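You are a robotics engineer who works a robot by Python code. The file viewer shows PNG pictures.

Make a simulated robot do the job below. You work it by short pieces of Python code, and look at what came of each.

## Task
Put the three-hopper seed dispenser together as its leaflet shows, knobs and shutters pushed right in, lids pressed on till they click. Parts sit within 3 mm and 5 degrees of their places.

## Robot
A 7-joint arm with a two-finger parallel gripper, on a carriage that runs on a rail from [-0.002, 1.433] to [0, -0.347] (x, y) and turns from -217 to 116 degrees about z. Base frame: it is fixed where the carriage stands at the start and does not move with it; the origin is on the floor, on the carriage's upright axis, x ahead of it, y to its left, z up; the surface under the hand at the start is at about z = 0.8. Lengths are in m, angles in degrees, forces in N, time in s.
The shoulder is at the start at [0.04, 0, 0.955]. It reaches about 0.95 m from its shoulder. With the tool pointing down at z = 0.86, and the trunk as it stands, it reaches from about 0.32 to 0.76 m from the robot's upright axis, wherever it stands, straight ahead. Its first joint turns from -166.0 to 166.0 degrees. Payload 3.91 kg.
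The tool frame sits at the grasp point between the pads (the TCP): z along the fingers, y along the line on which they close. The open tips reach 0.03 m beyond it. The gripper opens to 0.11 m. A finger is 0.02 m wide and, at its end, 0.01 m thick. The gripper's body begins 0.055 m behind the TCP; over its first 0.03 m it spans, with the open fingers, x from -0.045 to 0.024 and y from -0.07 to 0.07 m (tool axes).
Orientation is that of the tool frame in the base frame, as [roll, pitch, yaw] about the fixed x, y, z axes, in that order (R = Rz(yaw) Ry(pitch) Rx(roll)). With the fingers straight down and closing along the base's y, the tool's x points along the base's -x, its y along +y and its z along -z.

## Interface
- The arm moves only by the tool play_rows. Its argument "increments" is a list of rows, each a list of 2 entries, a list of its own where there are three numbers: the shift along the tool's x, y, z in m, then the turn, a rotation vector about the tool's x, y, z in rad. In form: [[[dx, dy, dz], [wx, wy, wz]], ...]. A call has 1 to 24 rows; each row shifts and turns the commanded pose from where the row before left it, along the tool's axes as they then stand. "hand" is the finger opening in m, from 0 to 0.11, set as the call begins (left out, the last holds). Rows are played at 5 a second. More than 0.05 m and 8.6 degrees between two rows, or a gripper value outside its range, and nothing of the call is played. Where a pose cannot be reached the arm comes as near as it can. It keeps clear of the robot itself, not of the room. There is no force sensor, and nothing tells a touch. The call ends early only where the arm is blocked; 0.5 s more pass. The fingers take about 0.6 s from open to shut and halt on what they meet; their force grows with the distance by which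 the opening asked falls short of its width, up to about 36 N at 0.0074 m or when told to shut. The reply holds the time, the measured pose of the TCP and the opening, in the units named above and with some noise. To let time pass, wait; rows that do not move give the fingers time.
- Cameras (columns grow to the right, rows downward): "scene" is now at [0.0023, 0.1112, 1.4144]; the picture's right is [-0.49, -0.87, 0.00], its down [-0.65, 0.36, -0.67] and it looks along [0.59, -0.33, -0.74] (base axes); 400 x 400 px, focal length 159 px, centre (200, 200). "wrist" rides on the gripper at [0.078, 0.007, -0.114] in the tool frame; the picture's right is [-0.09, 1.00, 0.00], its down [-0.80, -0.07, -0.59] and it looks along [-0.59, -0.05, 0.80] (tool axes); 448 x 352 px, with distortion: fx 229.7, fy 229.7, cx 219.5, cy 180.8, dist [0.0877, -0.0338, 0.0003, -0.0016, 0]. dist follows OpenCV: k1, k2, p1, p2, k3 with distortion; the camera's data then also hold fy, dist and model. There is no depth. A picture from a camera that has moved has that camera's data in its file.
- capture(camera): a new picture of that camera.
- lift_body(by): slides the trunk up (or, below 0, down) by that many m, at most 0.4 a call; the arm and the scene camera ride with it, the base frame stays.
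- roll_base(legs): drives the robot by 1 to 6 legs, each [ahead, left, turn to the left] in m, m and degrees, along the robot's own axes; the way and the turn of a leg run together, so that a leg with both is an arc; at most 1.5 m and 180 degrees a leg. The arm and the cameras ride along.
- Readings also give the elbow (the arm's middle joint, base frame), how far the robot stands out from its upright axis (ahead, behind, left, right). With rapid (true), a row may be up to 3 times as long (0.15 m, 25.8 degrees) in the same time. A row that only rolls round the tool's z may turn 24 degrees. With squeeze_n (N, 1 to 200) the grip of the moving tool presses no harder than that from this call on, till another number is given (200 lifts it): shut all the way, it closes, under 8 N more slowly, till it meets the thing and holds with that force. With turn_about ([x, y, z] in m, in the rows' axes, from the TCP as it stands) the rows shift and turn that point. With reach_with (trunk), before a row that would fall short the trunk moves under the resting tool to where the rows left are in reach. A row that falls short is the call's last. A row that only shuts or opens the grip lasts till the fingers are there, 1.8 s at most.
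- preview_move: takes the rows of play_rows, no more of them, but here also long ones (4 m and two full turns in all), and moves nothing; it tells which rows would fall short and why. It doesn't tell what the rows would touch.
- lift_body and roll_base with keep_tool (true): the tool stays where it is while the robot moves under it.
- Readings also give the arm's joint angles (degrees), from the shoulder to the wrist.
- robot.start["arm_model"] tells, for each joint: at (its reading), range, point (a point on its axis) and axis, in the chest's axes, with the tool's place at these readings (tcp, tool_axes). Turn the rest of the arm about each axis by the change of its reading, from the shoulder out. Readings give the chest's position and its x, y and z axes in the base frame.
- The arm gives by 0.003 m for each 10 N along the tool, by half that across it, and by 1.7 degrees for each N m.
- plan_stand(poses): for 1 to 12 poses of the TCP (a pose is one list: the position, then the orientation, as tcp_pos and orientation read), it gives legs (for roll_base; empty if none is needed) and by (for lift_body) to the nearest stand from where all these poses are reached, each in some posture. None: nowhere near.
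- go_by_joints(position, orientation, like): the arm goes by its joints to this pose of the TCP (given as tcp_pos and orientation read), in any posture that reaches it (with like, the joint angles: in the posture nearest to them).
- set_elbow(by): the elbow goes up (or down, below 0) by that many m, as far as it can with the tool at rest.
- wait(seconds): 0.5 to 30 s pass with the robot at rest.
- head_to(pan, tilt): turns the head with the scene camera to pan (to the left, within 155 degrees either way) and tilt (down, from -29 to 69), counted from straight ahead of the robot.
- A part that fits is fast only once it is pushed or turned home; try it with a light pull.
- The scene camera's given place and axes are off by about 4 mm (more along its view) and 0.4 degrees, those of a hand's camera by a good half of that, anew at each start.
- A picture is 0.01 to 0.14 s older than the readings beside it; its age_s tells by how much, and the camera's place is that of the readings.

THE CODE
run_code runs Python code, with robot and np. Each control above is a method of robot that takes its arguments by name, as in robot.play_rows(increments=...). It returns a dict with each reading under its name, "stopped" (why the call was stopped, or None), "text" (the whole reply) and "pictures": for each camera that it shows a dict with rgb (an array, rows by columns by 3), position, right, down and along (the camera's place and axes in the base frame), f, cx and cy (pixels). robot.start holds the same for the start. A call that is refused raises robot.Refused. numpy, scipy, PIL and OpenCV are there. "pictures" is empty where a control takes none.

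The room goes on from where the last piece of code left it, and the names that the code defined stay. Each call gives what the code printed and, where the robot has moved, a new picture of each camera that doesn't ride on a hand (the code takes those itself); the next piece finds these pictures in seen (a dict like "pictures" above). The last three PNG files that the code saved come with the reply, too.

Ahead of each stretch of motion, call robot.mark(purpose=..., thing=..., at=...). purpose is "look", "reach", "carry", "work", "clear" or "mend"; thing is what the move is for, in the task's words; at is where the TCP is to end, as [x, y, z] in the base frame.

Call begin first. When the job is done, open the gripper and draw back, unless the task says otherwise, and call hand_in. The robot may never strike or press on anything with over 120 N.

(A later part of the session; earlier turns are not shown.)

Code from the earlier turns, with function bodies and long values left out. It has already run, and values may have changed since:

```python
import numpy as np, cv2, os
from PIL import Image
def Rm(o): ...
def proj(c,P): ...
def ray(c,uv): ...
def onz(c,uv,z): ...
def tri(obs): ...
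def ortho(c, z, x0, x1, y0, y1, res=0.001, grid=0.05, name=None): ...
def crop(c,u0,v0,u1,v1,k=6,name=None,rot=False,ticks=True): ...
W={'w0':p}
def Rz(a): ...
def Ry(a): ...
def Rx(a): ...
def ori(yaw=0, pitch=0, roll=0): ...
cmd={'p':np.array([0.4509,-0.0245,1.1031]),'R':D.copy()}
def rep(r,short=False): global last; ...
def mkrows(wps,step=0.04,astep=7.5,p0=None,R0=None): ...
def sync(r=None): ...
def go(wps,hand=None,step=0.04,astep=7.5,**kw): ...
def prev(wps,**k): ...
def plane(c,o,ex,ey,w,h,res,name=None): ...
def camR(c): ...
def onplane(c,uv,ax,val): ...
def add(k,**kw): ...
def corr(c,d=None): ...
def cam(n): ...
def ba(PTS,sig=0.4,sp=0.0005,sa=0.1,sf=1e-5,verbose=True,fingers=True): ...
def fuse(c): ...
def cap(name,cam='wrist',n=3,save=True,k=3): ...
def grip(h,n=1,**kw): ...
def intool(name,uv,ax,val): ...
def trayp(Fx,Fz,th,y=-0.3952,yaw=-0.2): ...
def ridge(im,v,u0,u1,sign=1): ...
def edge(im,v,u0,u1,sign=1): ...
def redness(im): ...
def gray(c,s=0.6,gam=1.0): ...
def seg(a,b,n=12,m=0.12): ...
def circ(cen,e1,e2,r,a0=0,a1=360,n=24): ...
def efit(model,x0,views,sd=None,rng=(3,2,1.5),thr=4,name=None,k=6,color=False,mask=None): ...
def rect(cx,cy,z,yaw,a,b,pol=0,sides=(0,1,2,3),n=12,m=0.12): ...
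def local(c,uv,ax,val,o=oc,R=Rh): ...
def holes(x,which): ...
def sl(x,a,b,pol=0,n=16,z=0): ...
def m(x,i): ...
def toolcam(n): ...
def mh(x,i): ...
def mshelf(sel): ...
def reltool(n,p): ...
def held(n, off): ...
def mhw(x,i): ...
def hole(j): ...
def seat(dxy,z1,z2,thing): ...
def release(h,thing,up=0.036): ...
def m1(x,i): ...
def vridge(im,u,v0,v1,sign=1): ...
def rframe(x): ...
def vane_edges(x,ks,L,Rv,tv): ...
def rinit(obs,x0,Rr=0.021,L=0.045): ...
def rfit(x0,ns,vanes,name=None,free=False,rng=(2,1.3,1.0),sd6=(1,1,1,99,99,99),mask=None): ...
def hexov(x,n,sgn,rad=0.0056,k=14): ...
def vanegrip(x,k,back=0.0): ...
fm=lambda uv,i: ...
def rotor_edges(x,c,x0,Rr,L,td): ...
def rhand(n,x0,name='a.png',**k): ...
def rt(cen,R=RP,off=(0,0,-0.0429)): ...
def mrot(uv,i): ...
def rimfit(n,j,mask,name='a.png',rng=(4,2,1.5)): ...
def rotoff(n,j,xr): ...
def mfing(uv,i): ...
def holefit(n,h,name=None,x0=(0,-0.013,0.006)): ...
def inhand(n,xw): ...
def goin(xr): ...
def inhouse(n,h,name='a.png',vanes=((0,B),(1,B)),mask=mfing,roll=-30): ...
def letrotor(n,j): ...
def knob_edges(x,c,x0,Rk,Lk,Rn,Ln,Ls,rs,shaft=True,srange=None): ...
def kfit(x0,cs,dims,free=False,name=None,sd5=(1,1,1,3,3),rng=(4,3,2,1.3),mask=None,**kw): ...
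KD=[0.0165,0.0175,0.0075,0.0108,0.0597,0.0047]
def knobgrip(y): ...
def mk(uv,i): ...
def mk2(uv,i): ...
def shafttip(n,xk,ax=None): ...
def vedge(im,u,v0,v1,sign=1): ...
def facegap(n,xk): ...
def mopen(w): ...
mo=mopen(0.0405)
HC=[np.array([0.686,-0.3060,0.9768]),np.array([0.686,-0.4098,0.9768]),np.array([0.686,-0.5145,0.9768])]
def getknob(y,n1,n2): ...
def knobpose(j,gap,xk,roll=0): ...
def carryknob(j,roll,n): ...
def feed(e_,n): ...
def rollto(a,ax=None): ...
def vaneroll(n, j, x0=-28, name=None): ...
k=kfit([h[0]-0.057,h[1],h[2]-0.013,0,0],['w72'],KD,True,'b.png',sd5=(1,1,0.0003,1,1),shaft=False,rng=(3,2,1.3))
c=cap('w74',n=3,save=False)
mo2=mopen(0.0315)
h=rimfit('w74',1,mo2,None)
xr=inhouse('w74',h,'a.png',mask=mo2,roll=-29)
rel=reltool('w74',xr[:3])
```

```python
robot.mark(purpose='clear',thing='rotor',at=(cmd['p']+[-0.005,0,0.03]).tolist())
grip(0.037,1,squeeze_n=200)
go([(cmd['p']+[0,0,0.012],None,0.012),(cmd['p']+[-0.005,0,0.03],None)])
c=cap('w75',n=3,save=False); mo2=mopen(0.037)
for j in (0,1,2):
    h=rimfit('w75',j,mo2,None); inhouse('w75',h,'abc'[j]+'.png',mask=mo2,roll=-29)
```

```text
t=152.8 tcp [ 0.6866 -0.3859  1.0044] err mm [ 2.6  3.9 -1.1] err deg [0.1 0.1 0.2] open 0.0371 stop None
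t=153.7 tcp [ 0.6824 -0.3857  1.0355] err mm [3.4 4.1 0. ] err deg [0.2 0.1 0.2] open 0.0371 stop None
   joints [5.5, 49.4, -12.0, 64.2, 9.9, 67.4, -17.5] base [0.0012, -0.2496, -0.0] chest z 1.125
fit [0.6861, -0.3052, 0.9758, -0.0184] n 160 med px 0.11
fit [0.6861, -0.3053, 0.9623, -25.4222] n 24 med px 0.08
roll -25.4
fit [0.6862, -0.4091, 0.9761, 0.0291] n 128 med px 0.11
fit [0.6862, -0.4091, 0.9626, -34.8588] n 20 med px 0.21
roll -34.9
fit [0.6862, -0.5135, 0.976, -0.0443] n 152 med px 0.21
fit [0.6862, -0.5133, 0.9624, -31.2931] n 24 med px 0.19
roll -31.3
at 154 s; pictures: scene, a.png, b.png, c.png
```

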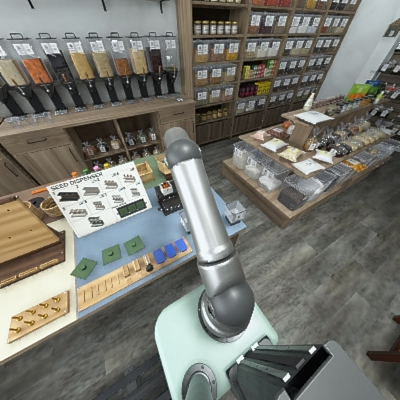

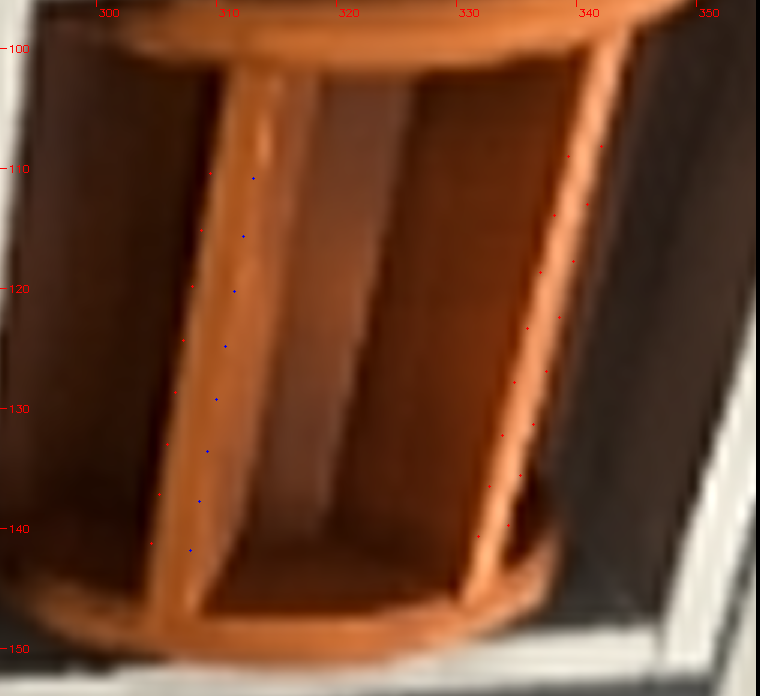

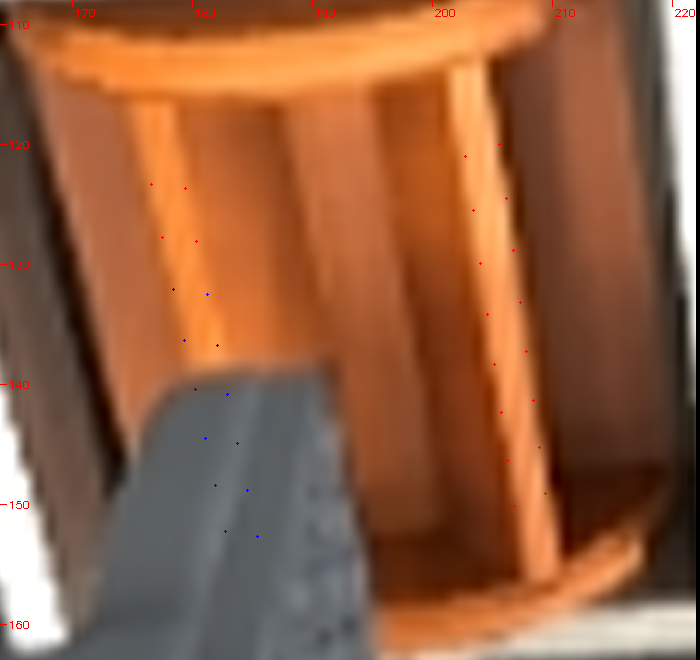

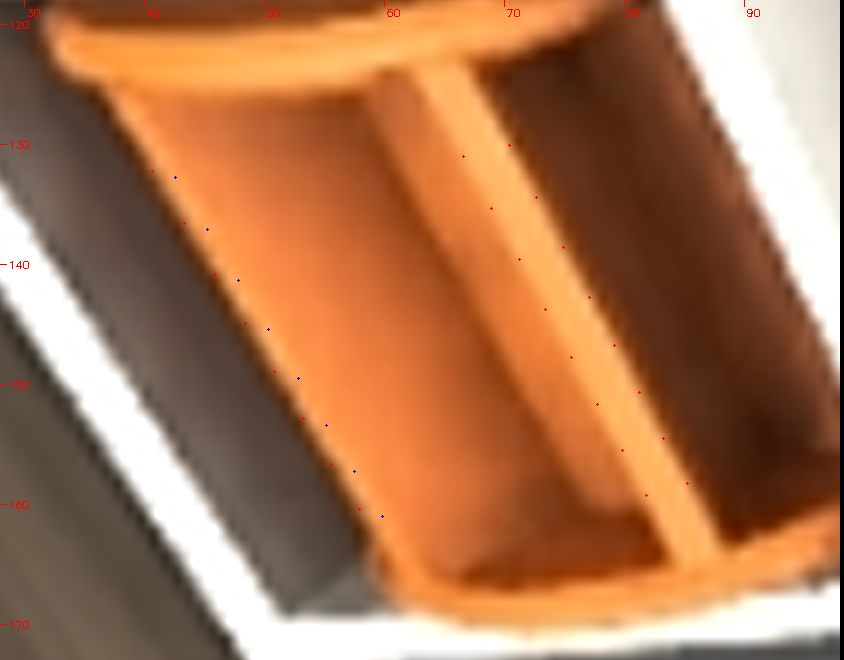

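```python
xk=getknob(-0.0701,'w76','w77')
print('knob in hand by world estimate',reltool('w77',[0.3375,-0.0701,0.8335]))
crop(W['w76'],0,60,448,230,3,'c.png');
```

```text
t=156.7 tcp [ 0.3475 -0.07    0.892 ] err mm [3.  1.6 0.5] err deg [-0.3 -0.2  0.1] open 0.0401 stop None
   joints [-36.2, 30.6, -6.1, 134.1, 10.8, 15.7, 20.4] base [0.0012, -0.2496, -0.0] chest z 1.1249
fit [-0.0113, -0.0002, -0.0557, 0.0697, 0.0178, 0.0165, 0.0175, 0.0075, 0.0108, 0.0597, 0.0047] n 63 med px 0.16
t=157.7 tcp [ 0.3447 -0.0704  0.8531] err mm [ 2.5  1.4 -0.7] err deg [-0.2 -0.2  0.1] open 0.0401 stop None
   joints [-34.1, 36.7, -3.6, 133.6, 11.9, 10.0, 19.4] base [0.0012, -0.2496, -0.0] chest z 1.1249
fit [-0.0101, 0.0002, -0.0191, -0.1447, -0.03, 0.0165, 0.0175, 0.0075, 0.0108, 0.0597, 0.0047] n 58 med px 0.18
knob in hand by world estimate [-0.0077269   0.00020714 -0.01947335]
at 158 s; pictures: scene, b.png, a.png, c.png
```

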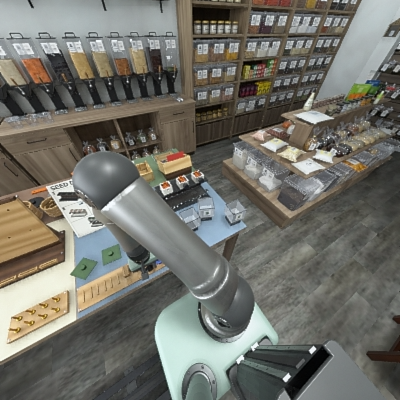

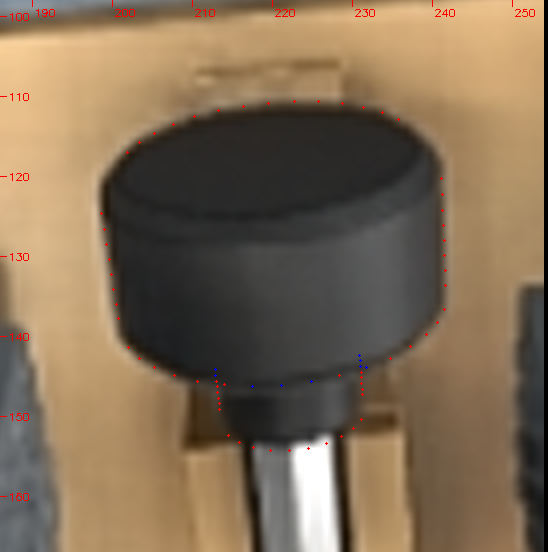

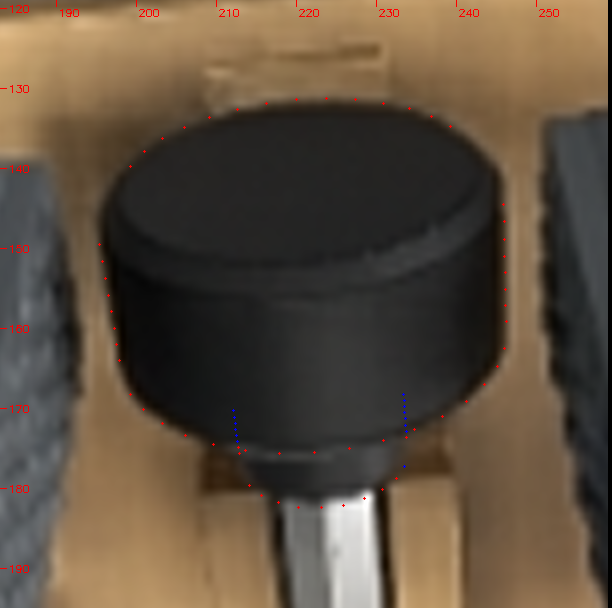

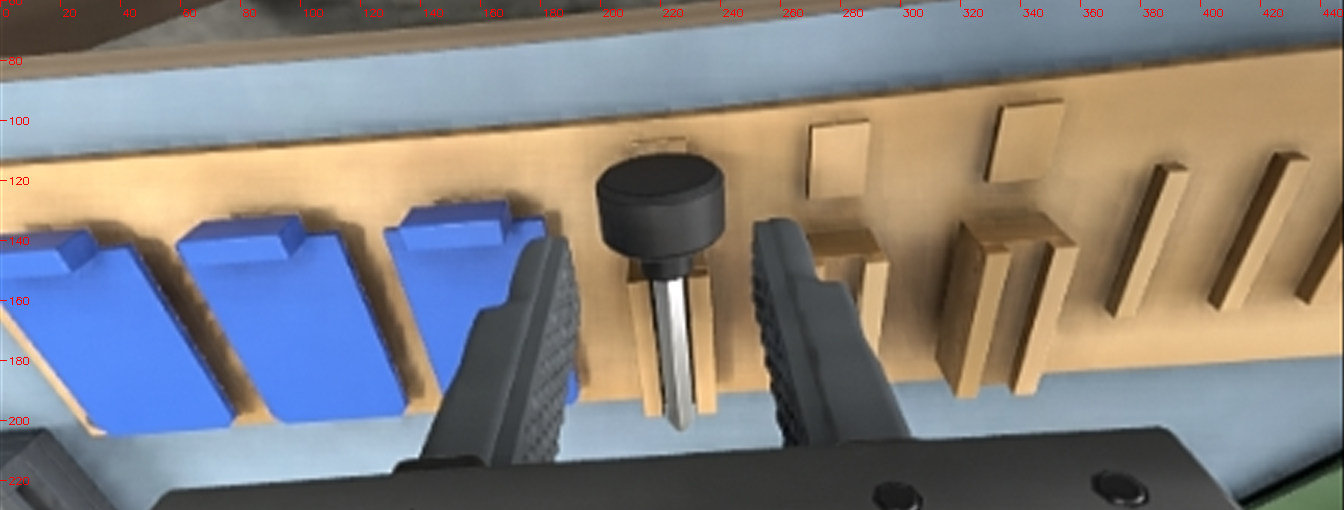

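```python
Rpick=W['w77']['Rf']
grip(0.0)
xk[1]=0
e_=carryknob(0,0,'w78')
if np.abs(e_[1:]).max()<0.002 and e_[0]>0.003:
    ok=feed(e_,'w79')
    if ok: Image.fromarray(np.concatenate([crop(W[n],180,125,265,215,8) for n in('w63','w79')],1)).save('b.png')
```

```text
t=158.3 tcp [ 0.3446 -0.0704  0.8529] err mm [ 2.4  1.4 -0.9] err deg [-0.2 -0.1  0.1] open 0.0324 stop None
t=161.0 tcp [ 0.5712 -0.3037  0.9822] err mm [ 1.1  4.3 -1.2] err deg [-0.2 -0.1  0.1] open 0.0324 stop None
   joints [-3.6, 36.0, -12.1, 99.0, 9.8, 46.1, -13.3] base [0.0012, -0.2496, -0.0] chest z 1.1252
fit [-0.0093, 0.0, -0.0197, -0.1198, 0.151, 0.0165, 0.0175, 0.0075, 0.0108, 0.0597, 0.0047] n 48 med px 0.28
hole - tip mm [ 8.  -2.8  0.3] [ 1.0e+00  5.0e-04 -1.6e-03]
at 161 s; pictures: scene, a.png
```

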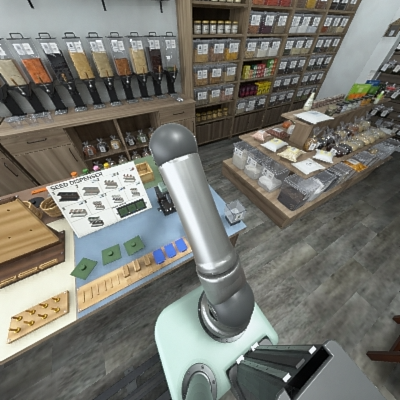

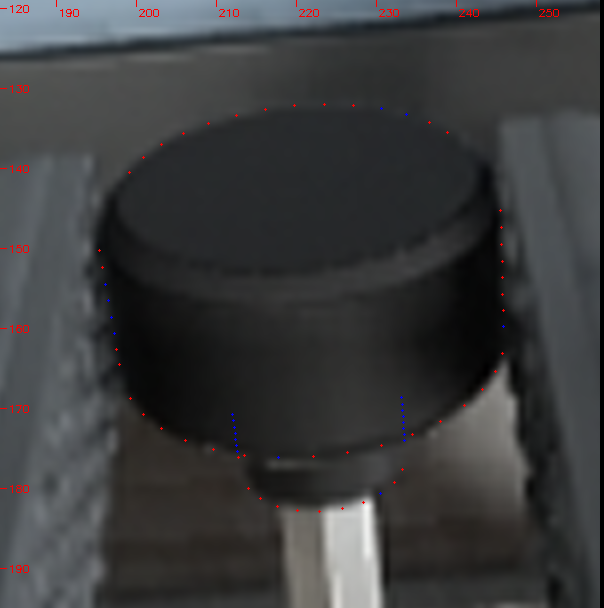

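```python
go([(cmd['p']+[0.004,-0.0024,0.0005],None)])
cap('w78b',n=1,save=False); tp,axw=shafttip('w78b',xk); e_=HC[0]+[-0.028,0,-0.013]-tp; print(e_*1000)
if np.abs(e_[1:]).max()<0.002:
    ok=feed(e_,'w79')
    if ok: Image.fromarray(np.concatenate([crop(W[n],180,125,265,215,8) for n in('w63','w79')],1)).save('b.png')
```

```text
t=161.6 tcp [ 0.5758 -0.3052  0.9824] err mm [ 1.7  5.2 -1.5] err deg [-0.2 -0.1  0.1] open 0.0324 stop None
   joints [-3.3, 36.4, -12.1, 98.2, 9.8, 46.4, -13.5] base [0.0012, -0.2496, -0.0] chest z 1.1252
[ 4.12330824 -1.1239577   0.02385224]
t=163.0 tcp [ 0.5958 -0.3073  0.9824] err mm [ 2.5  4.6 -0.9] err deg [-0.2 -0.1  0.1] open 0.0324 stop None
   joints [-2.8, 39.0, -11.9, 93.5, 9.8, 48.5, -13.3] base [0.0012, -0.2496, -0.0] chest z 1.1252
lag -0.0008766917580573796
t=165.1 tcp [ 0.638  -0.3084  0.984 ] err mm [-2.8  3.5  0.7] err deg [-0.   0.7  0.2] open 0.0324 stop None
   joints [-2.0, 44.8, -11.5, 82.0, 9.9, 54.9, -12.2] base [0.0011, -0.2496, -0.0] chest z 1.1249
w79 [[205.0, 191.2], [222.0, 190.1], [240.0, 188.9]] face - neck end, mm [1.7 1.8 1.8]
at 165 s; pictures: scene, b.png
```

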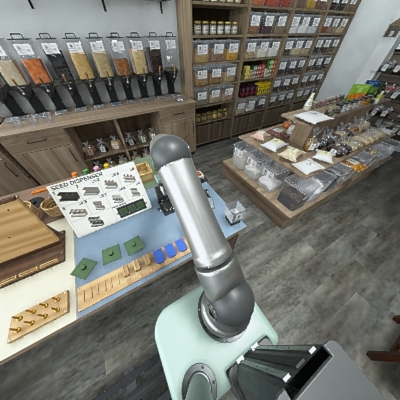

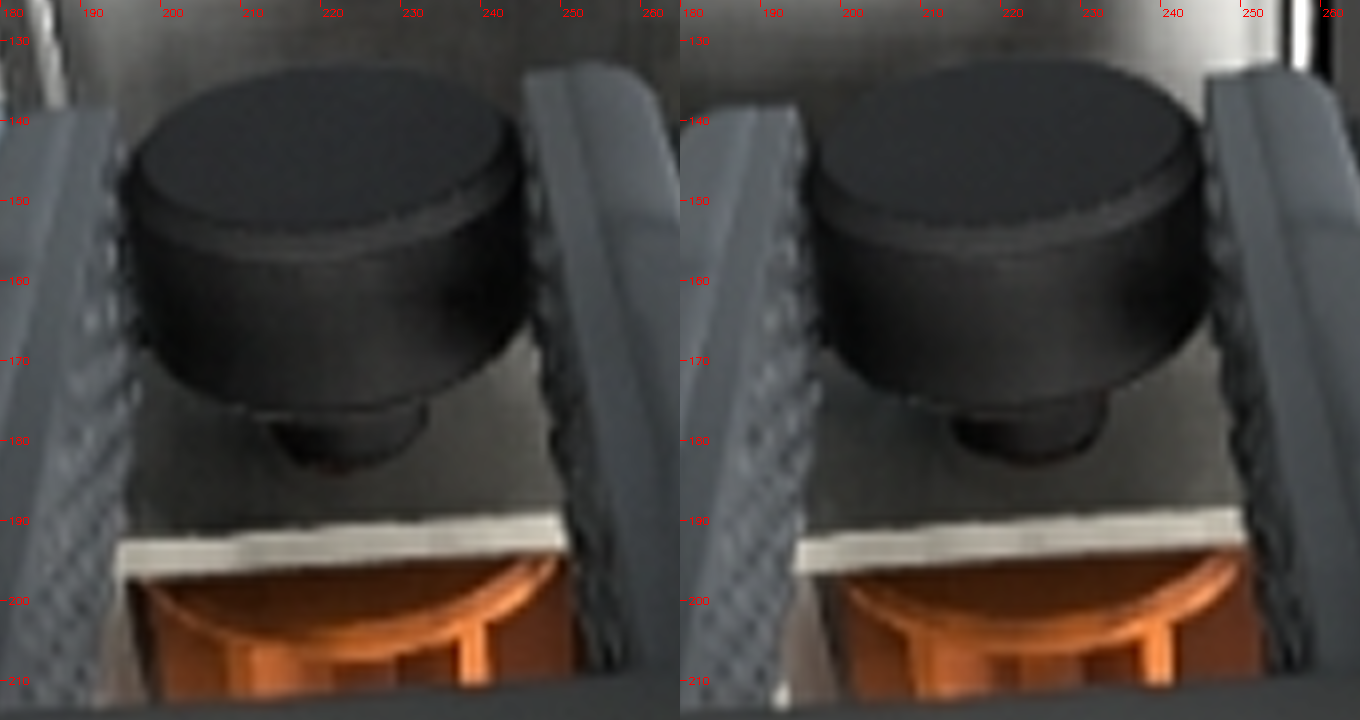

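```python
go([([0.6358,cmd['p'][1],cmd['p'][2]],None)],step=0.005)
robot.mark(purpose='clear',thing='knob',at=[0.636,-0.31,1.04])
grip(0.041)
go([(cmd['p']+[0,0,0.03],None),(cmd['p']+[0,-0.012,0.062],None)])
c=cap('w80',n=3)
h=rimfit('w80',0,mo,None); inhouse('w80',h,None,mask=mo,roll=-28)
k=kfit([h[0]-0.057,h[1],h[2]-0.013,0,0],['w80'],KD,False,None,sd5=(1,1,0.0005,1,1),shaft=False,mask=mo,rng=(3,2,1.3)); print('knob face rel rim',((k[:3]-h[:3])*1000).round(1))
h=rimfit('w80',1,mo,None); inhouse('w80',h,None,mask=mo,roll=-33)
def gam(n,g=0.55): return (255*(W[n]['rgb']/255.)**g).astype(np.uint8)
A_=crop(gam('w23'),60,50,170,180,7); B_=crop(gam('w31'),0,105,70,185,10)
Image.fromarray(np.concatenate([A_,np.pad(B_,((0,A_.shape[0]-B_.shape[0]),(0,0),(0,0)))],1)).save('a.png')
crop(gam('w16',0.8),260,0,448,190,6,'b.png');
```

```text
t=165.7 tcp [ 0.6379 -0.308   0.9829] err mm [ 2.1  3.9 -0.4] err deg [-0.   0.1  0.2] open 0.0324 stop None
   joints [-2.0, 44.3, -11.5, 83.1, 9.9, 53.8, -12.4] base [0.0012, -0.2496, -0.0] chest z 1.1249
t=166.2 tcp [ 0.6388 -0.3092  0.9822] err mm [ 3.   2.7 -1.1] err deg [-0.   0.1  0.2] open 0.0402 stop None
t=167.1 tcp [ 0.6382 -0.3225  1.0454] err mm [2.4 1.4 0.1] err deg [-0.   0.1  0.3] open 0.0402 stop None
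   joints [-1.0, 39.9, -12.0, 80.1, 8.8, 60.9, -13.0] base [0.0012, -0.2496, -0.0] chest z 1.1246
fit [0.6861, -0.308, 0.9763, 0.3704] n 94 med px 0.11
fit [0.6861, -0.308, 0.9628, -26.3698] n 9 med px 0.08
roll -26.4
fit [0.6291, -0.3093, 0.9634, 1.183, 1.9808, 0.0165, 0.0175, 0.0075, 0.0108, 0.0597, 0.0047] n 64 med px 0.15
knob face rel rim [-57.   -1.3 -12.9]
fit [0.686, -0.4105, 0.9767, -0.0035] n 109 med px 0.16
fit [0.686, -0.4105, 0.9632, -35.1336] n 28 med px 0.3
roll -35.1
at 167 s; pictures: scene, w80.png, a.png, b.png
```

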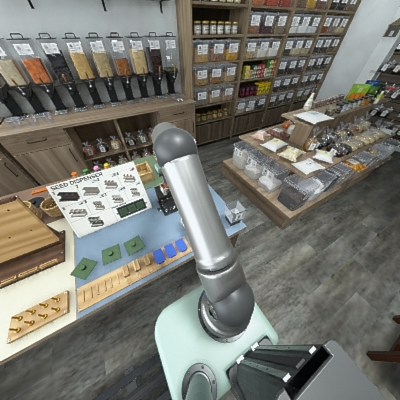

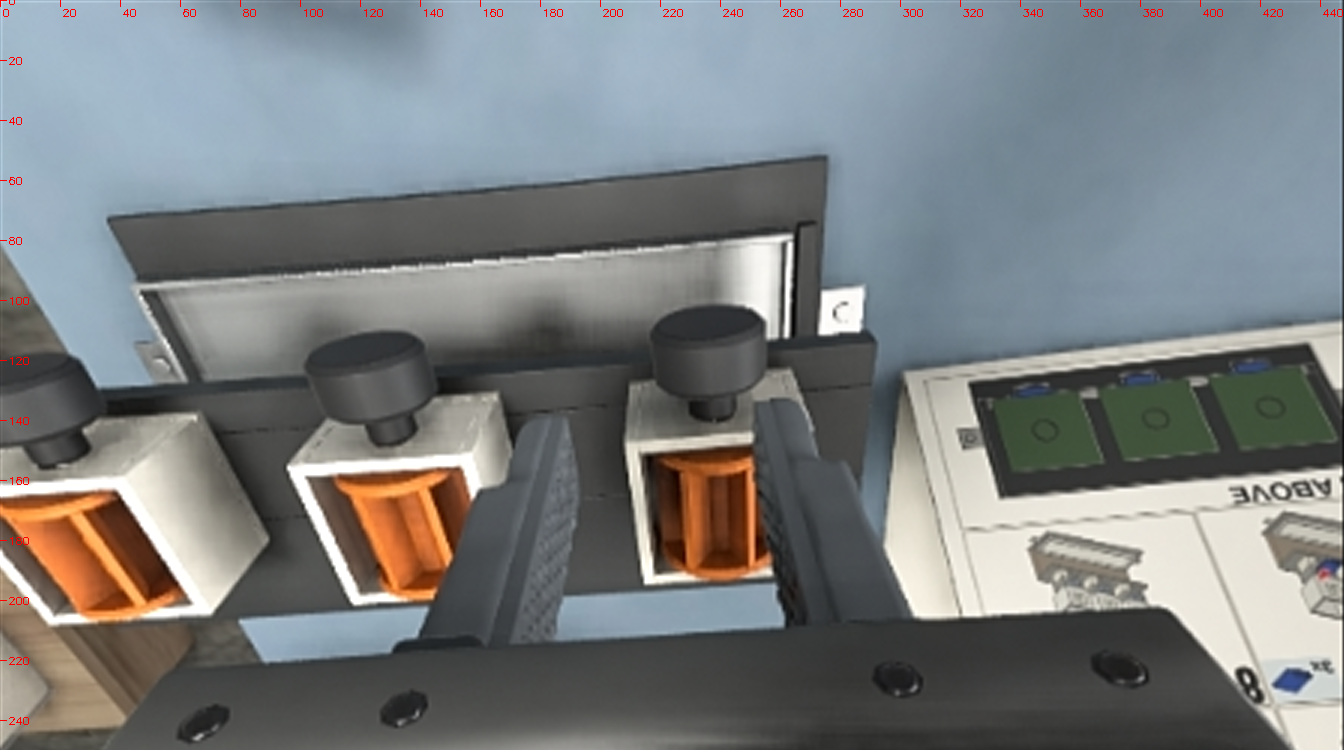

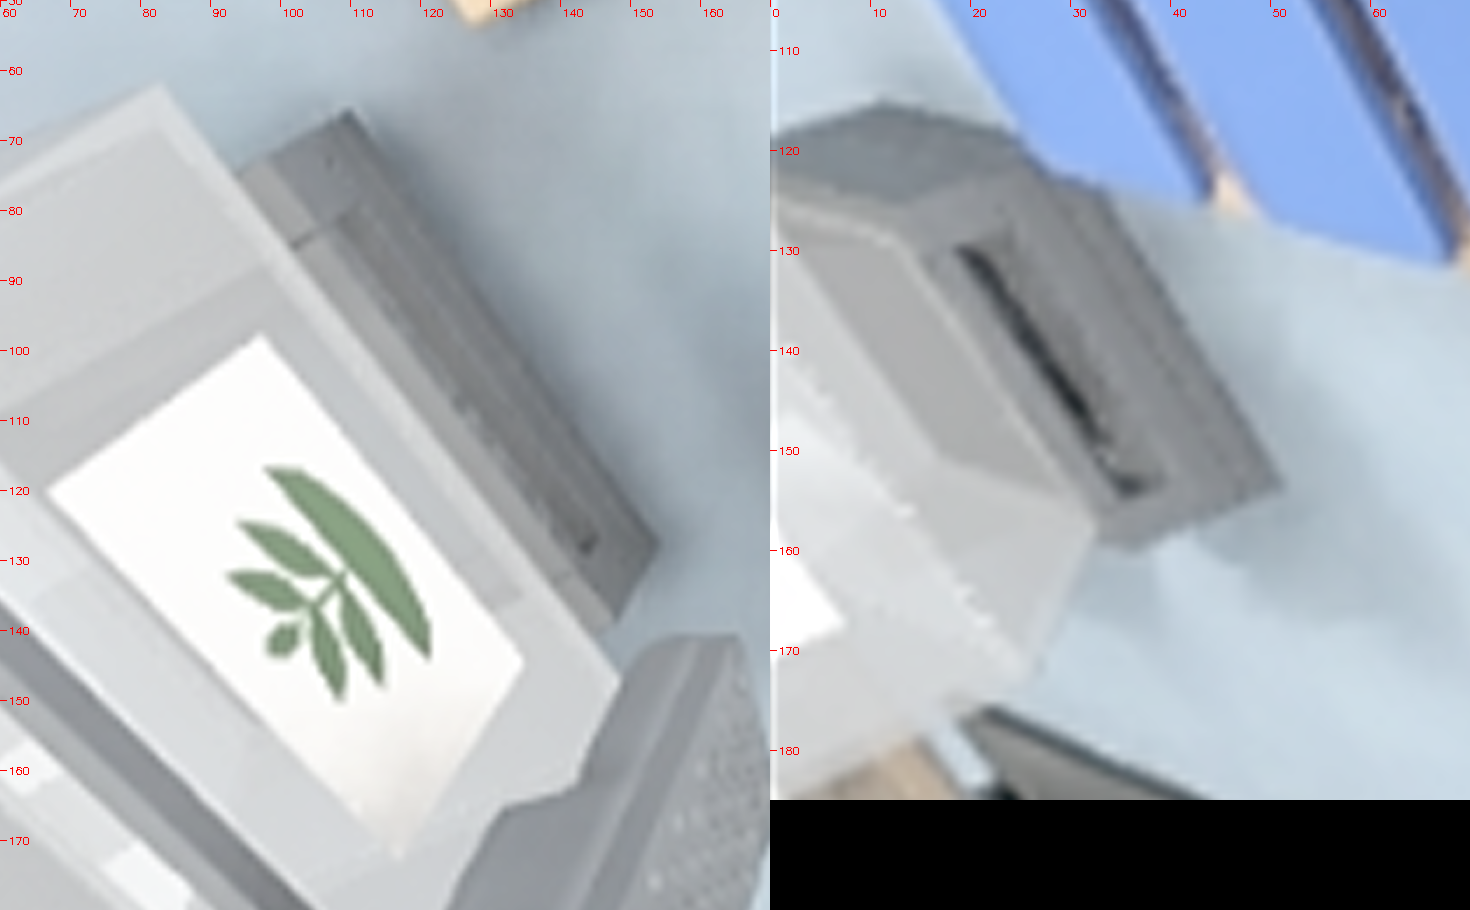

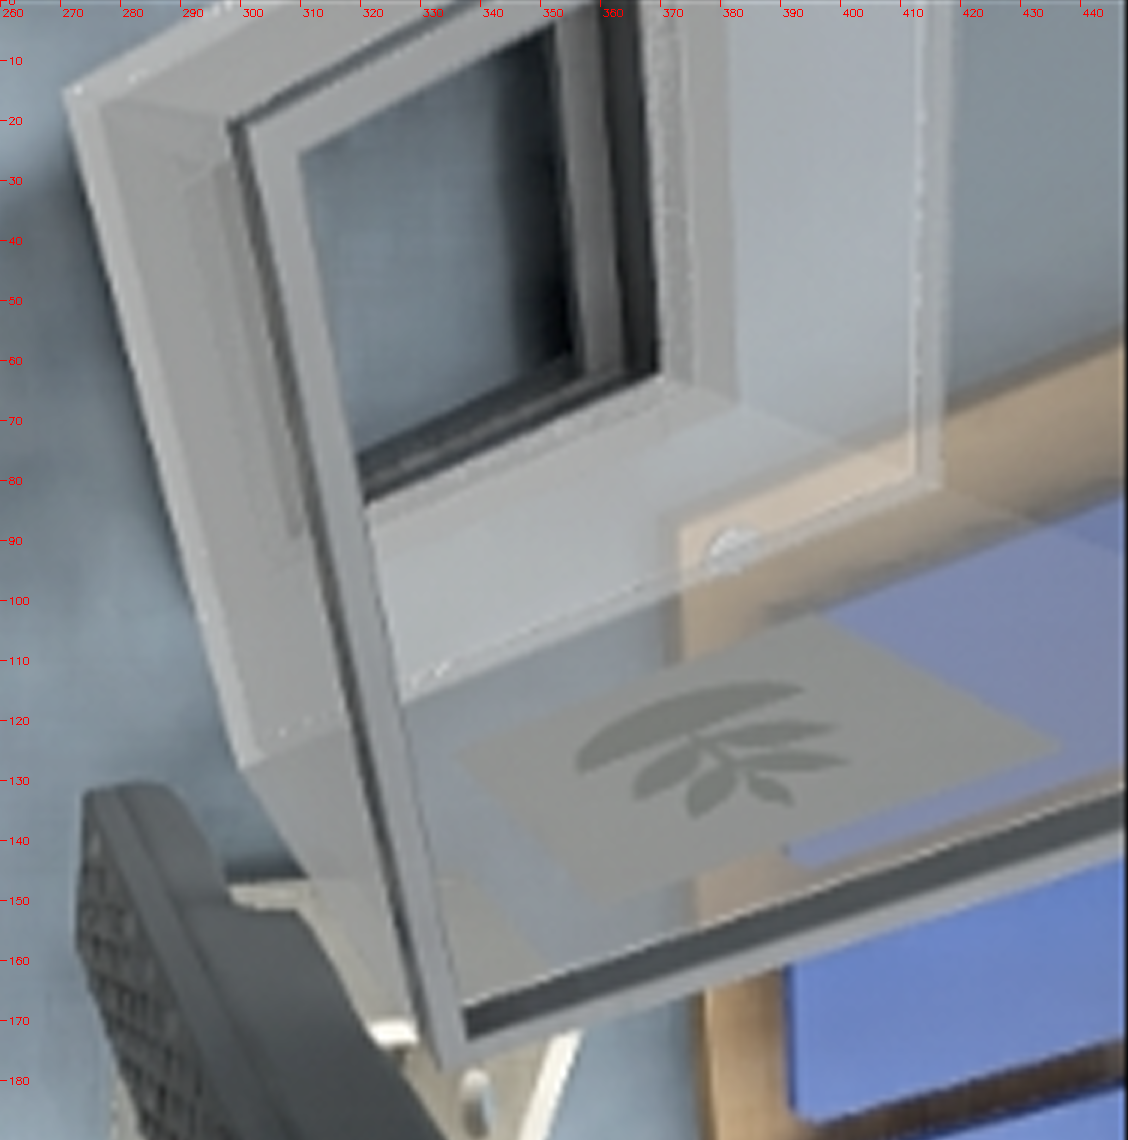

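View /workdir/runs/start0/w23.png

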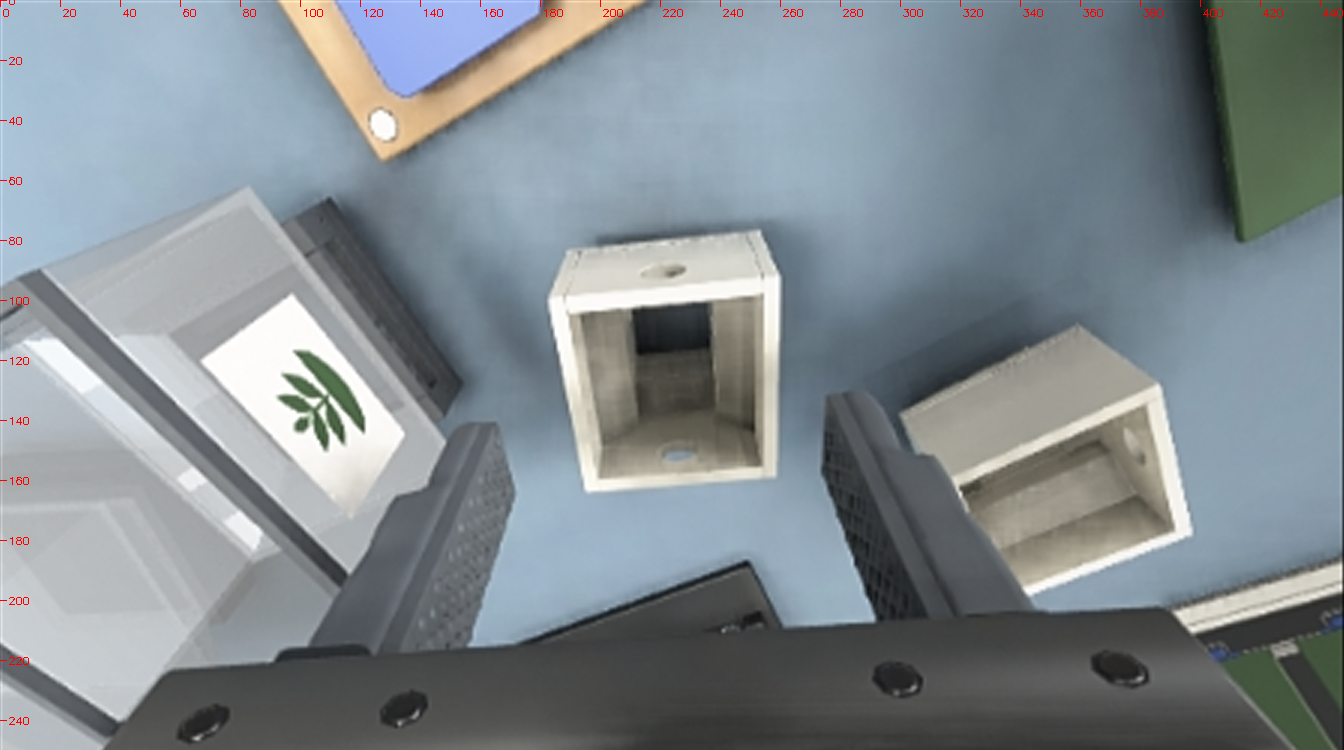

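View /workdir/runs/start0/w30.png

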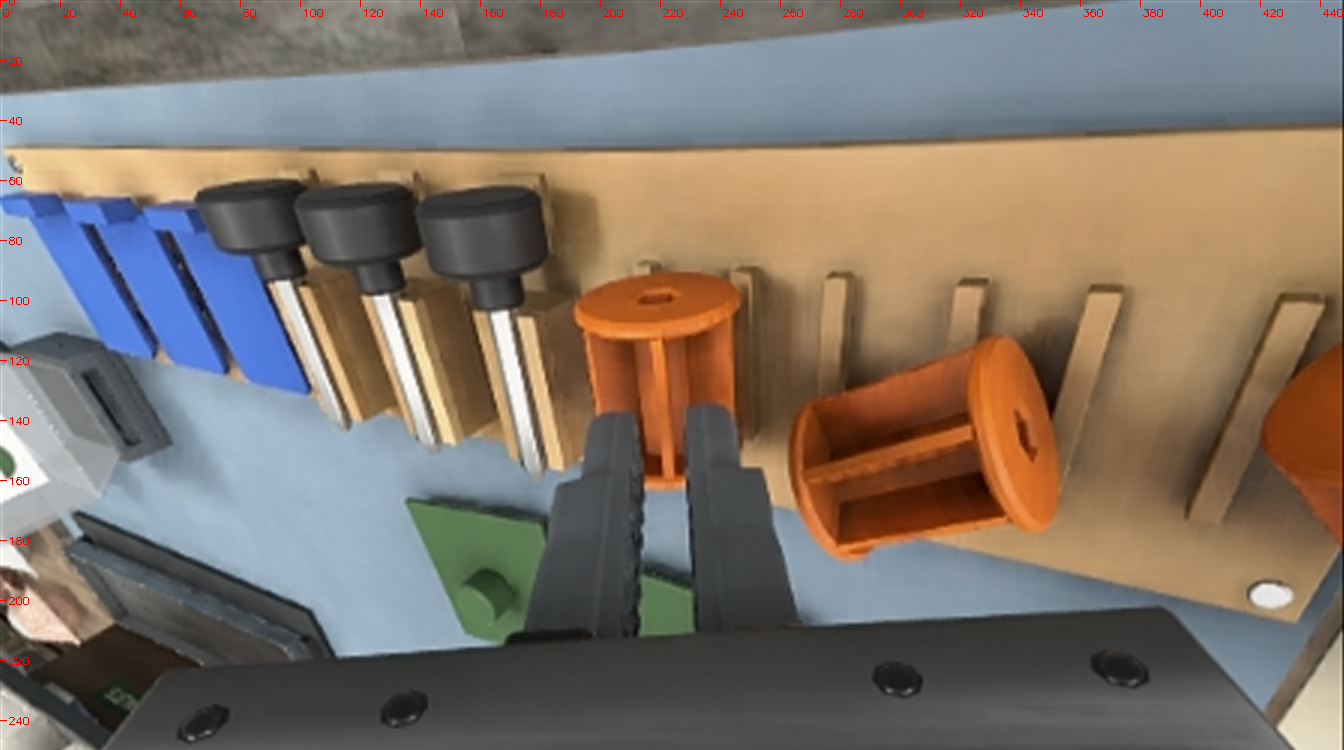

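View /workdir/runs/start0/w57.png

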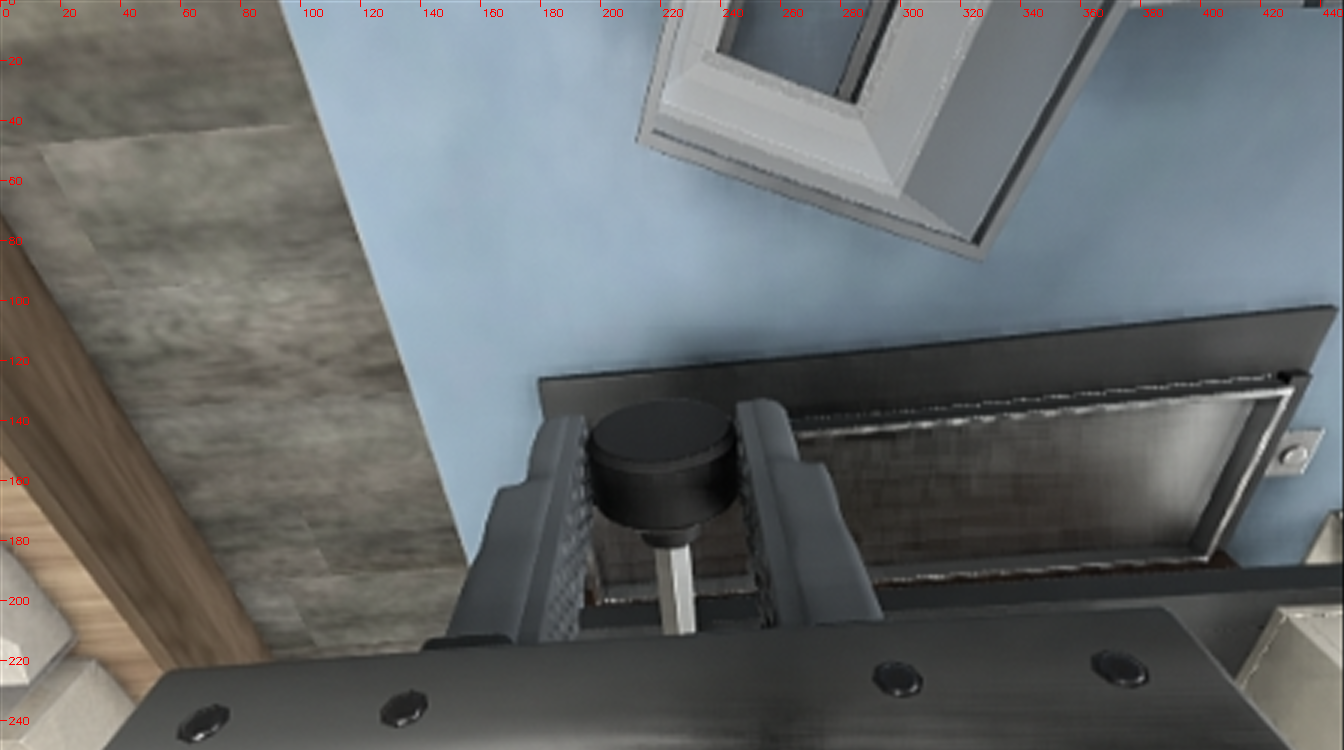

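View /workdir/runs/start0/w4.png

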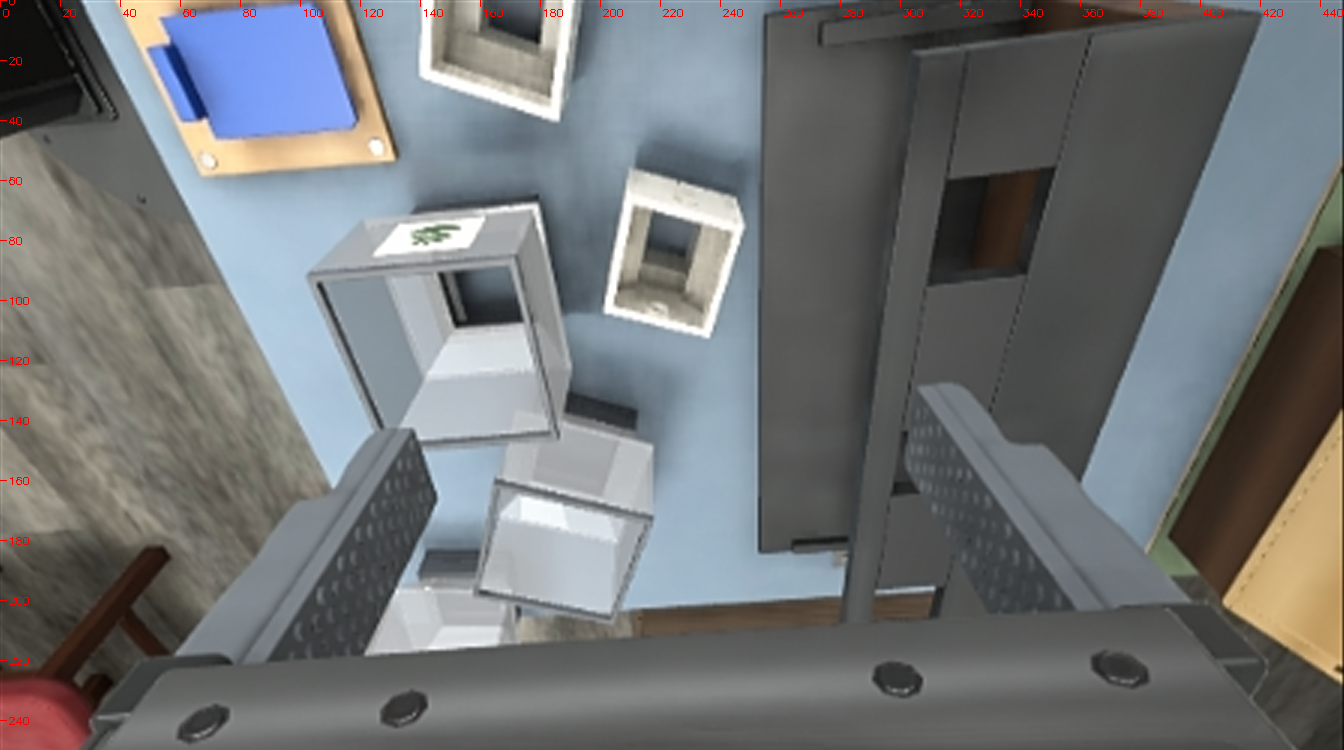

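View /workdir/runs/start0/w80.png

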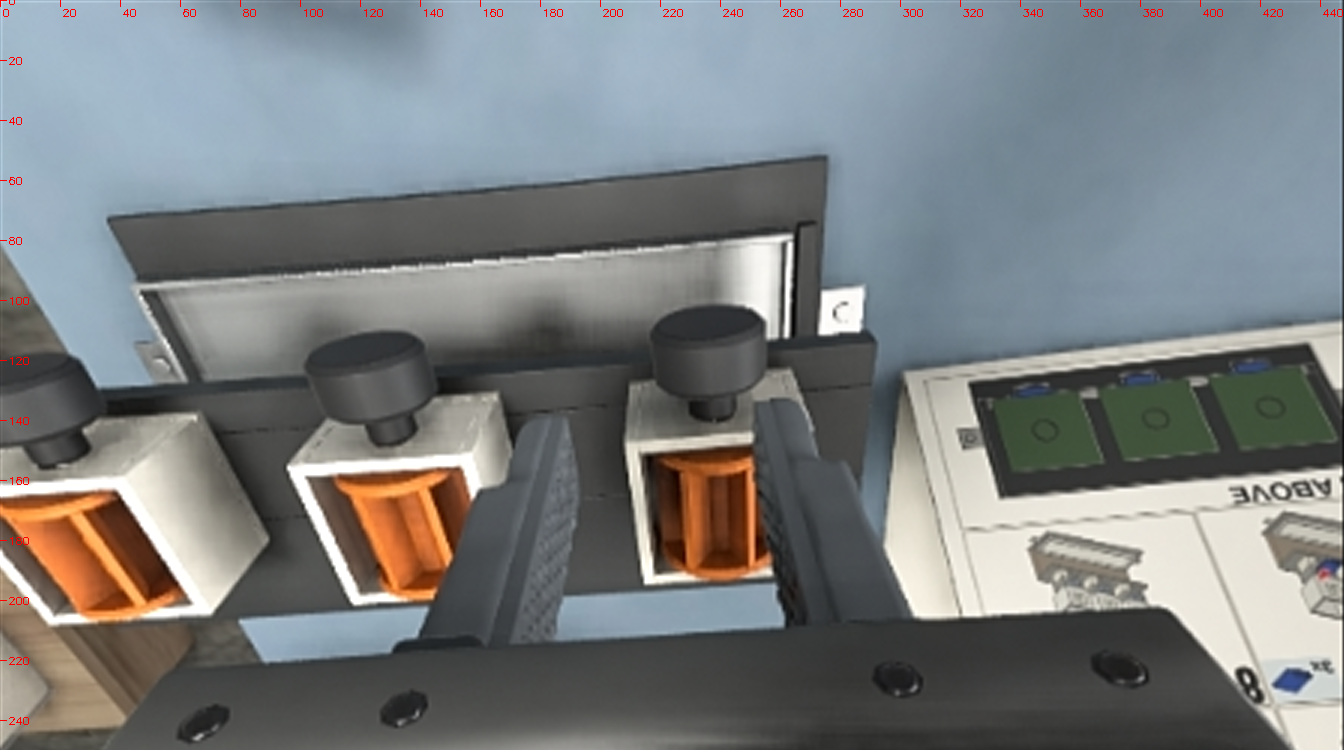

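```python
import inspect
r=robot.capture(camera='scene'); S=r['pictures']['scene']
print(S['position'],S['along'])
crop(S,0,0,400,400,3,'a.png')
for nm,p in [('h1',(0.463,-0.344,0.924)),('h2',(0.491,-0.462,0.924)),('h3',(0.385,-0.59,0.924))]:
    L=[]
    for n in sorted(W,key=lambda s:int(''.join(ch for ch in s if ch.isdigit()))):
        try: c=cam(n)
        except Exception as e: continue
        uv=proj(c,p)[0]; uv2=proj(c,[p[0],p[1],0.81])[0]
        if (-10<uv[0]<458 and -10<uv[1]<215) or (0<uv2[0]<448 and 0<uv2[1]<215): L.append((n,uv.round().tolist(),uv2.round().tolist(),round(float(np.linalg.norm(c['position']-p)),2)))
    print(nm,L)
```

```text
[ 0.003  -0.1399  1.5843] [ 0.5876 -0.3274 -0.7399]
h1 [('w0', [-30.0, 118.0], [29.0, 91.0], 0.45), ('w3', [185.0, 234.0], [190.0, 195.0], 0.49), ('w4', [148.0, 121.0], [163.0, 90.0], 0.33), ('w11', [471.0, 246.0], [380.0, 150.0], 0.21), ('w14', [486.0, 310.0], [364.0, 173.0], 0.18), ('w15', [22960.0, 361.0], [378.0, 190.0], 0.18), ('w16', [419.0, 71.0], [327.0, 41.0], 0.15), ('w17', [513.0, 111.0], [349.0, 52.0], 0.12), ('w23', [26.0, 185.0], [104.0, 115.0], 0.19), ('w30', [-46.0, 160.0], [33.0, 130.0], 0.55), ('w31', [-57.0, 169.0], [26.0, 136.0], 0.54)]
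h2 [('w4', [186.0, 185.0], [192.0, 148.0], 0.39), ('w5', [-36.0, 20.0], [35.0, 11.0], 0.37), ('w14', [22960.0, 57.0], [371.0, 7.0], 0.1), ('w15', [22960.0, 281.0], [394.0, 14.0], 0.09), ('w23', [-50.0, 261.0], [41.0, 176.0], 0.29), ('w30', [-58.0, 160.0], [11.0, 134.0], 0.67), ('w31', [-68.0, 167.0], [5.0, 139.0], 0.66), ('w67', [113.0, 6.0], [146.0, 6.0], 0.18), ('w78', [-52.0, 24.0], [53.0, 15.0], 0.24), ('w78b', [-53.0, 16.0], [53.0, 9.0], 0.24)]
h3 [('w4', [146.0, 235.0], [157.0, 196.0], 0.51)]
at 167 s; pictures: a.png
```

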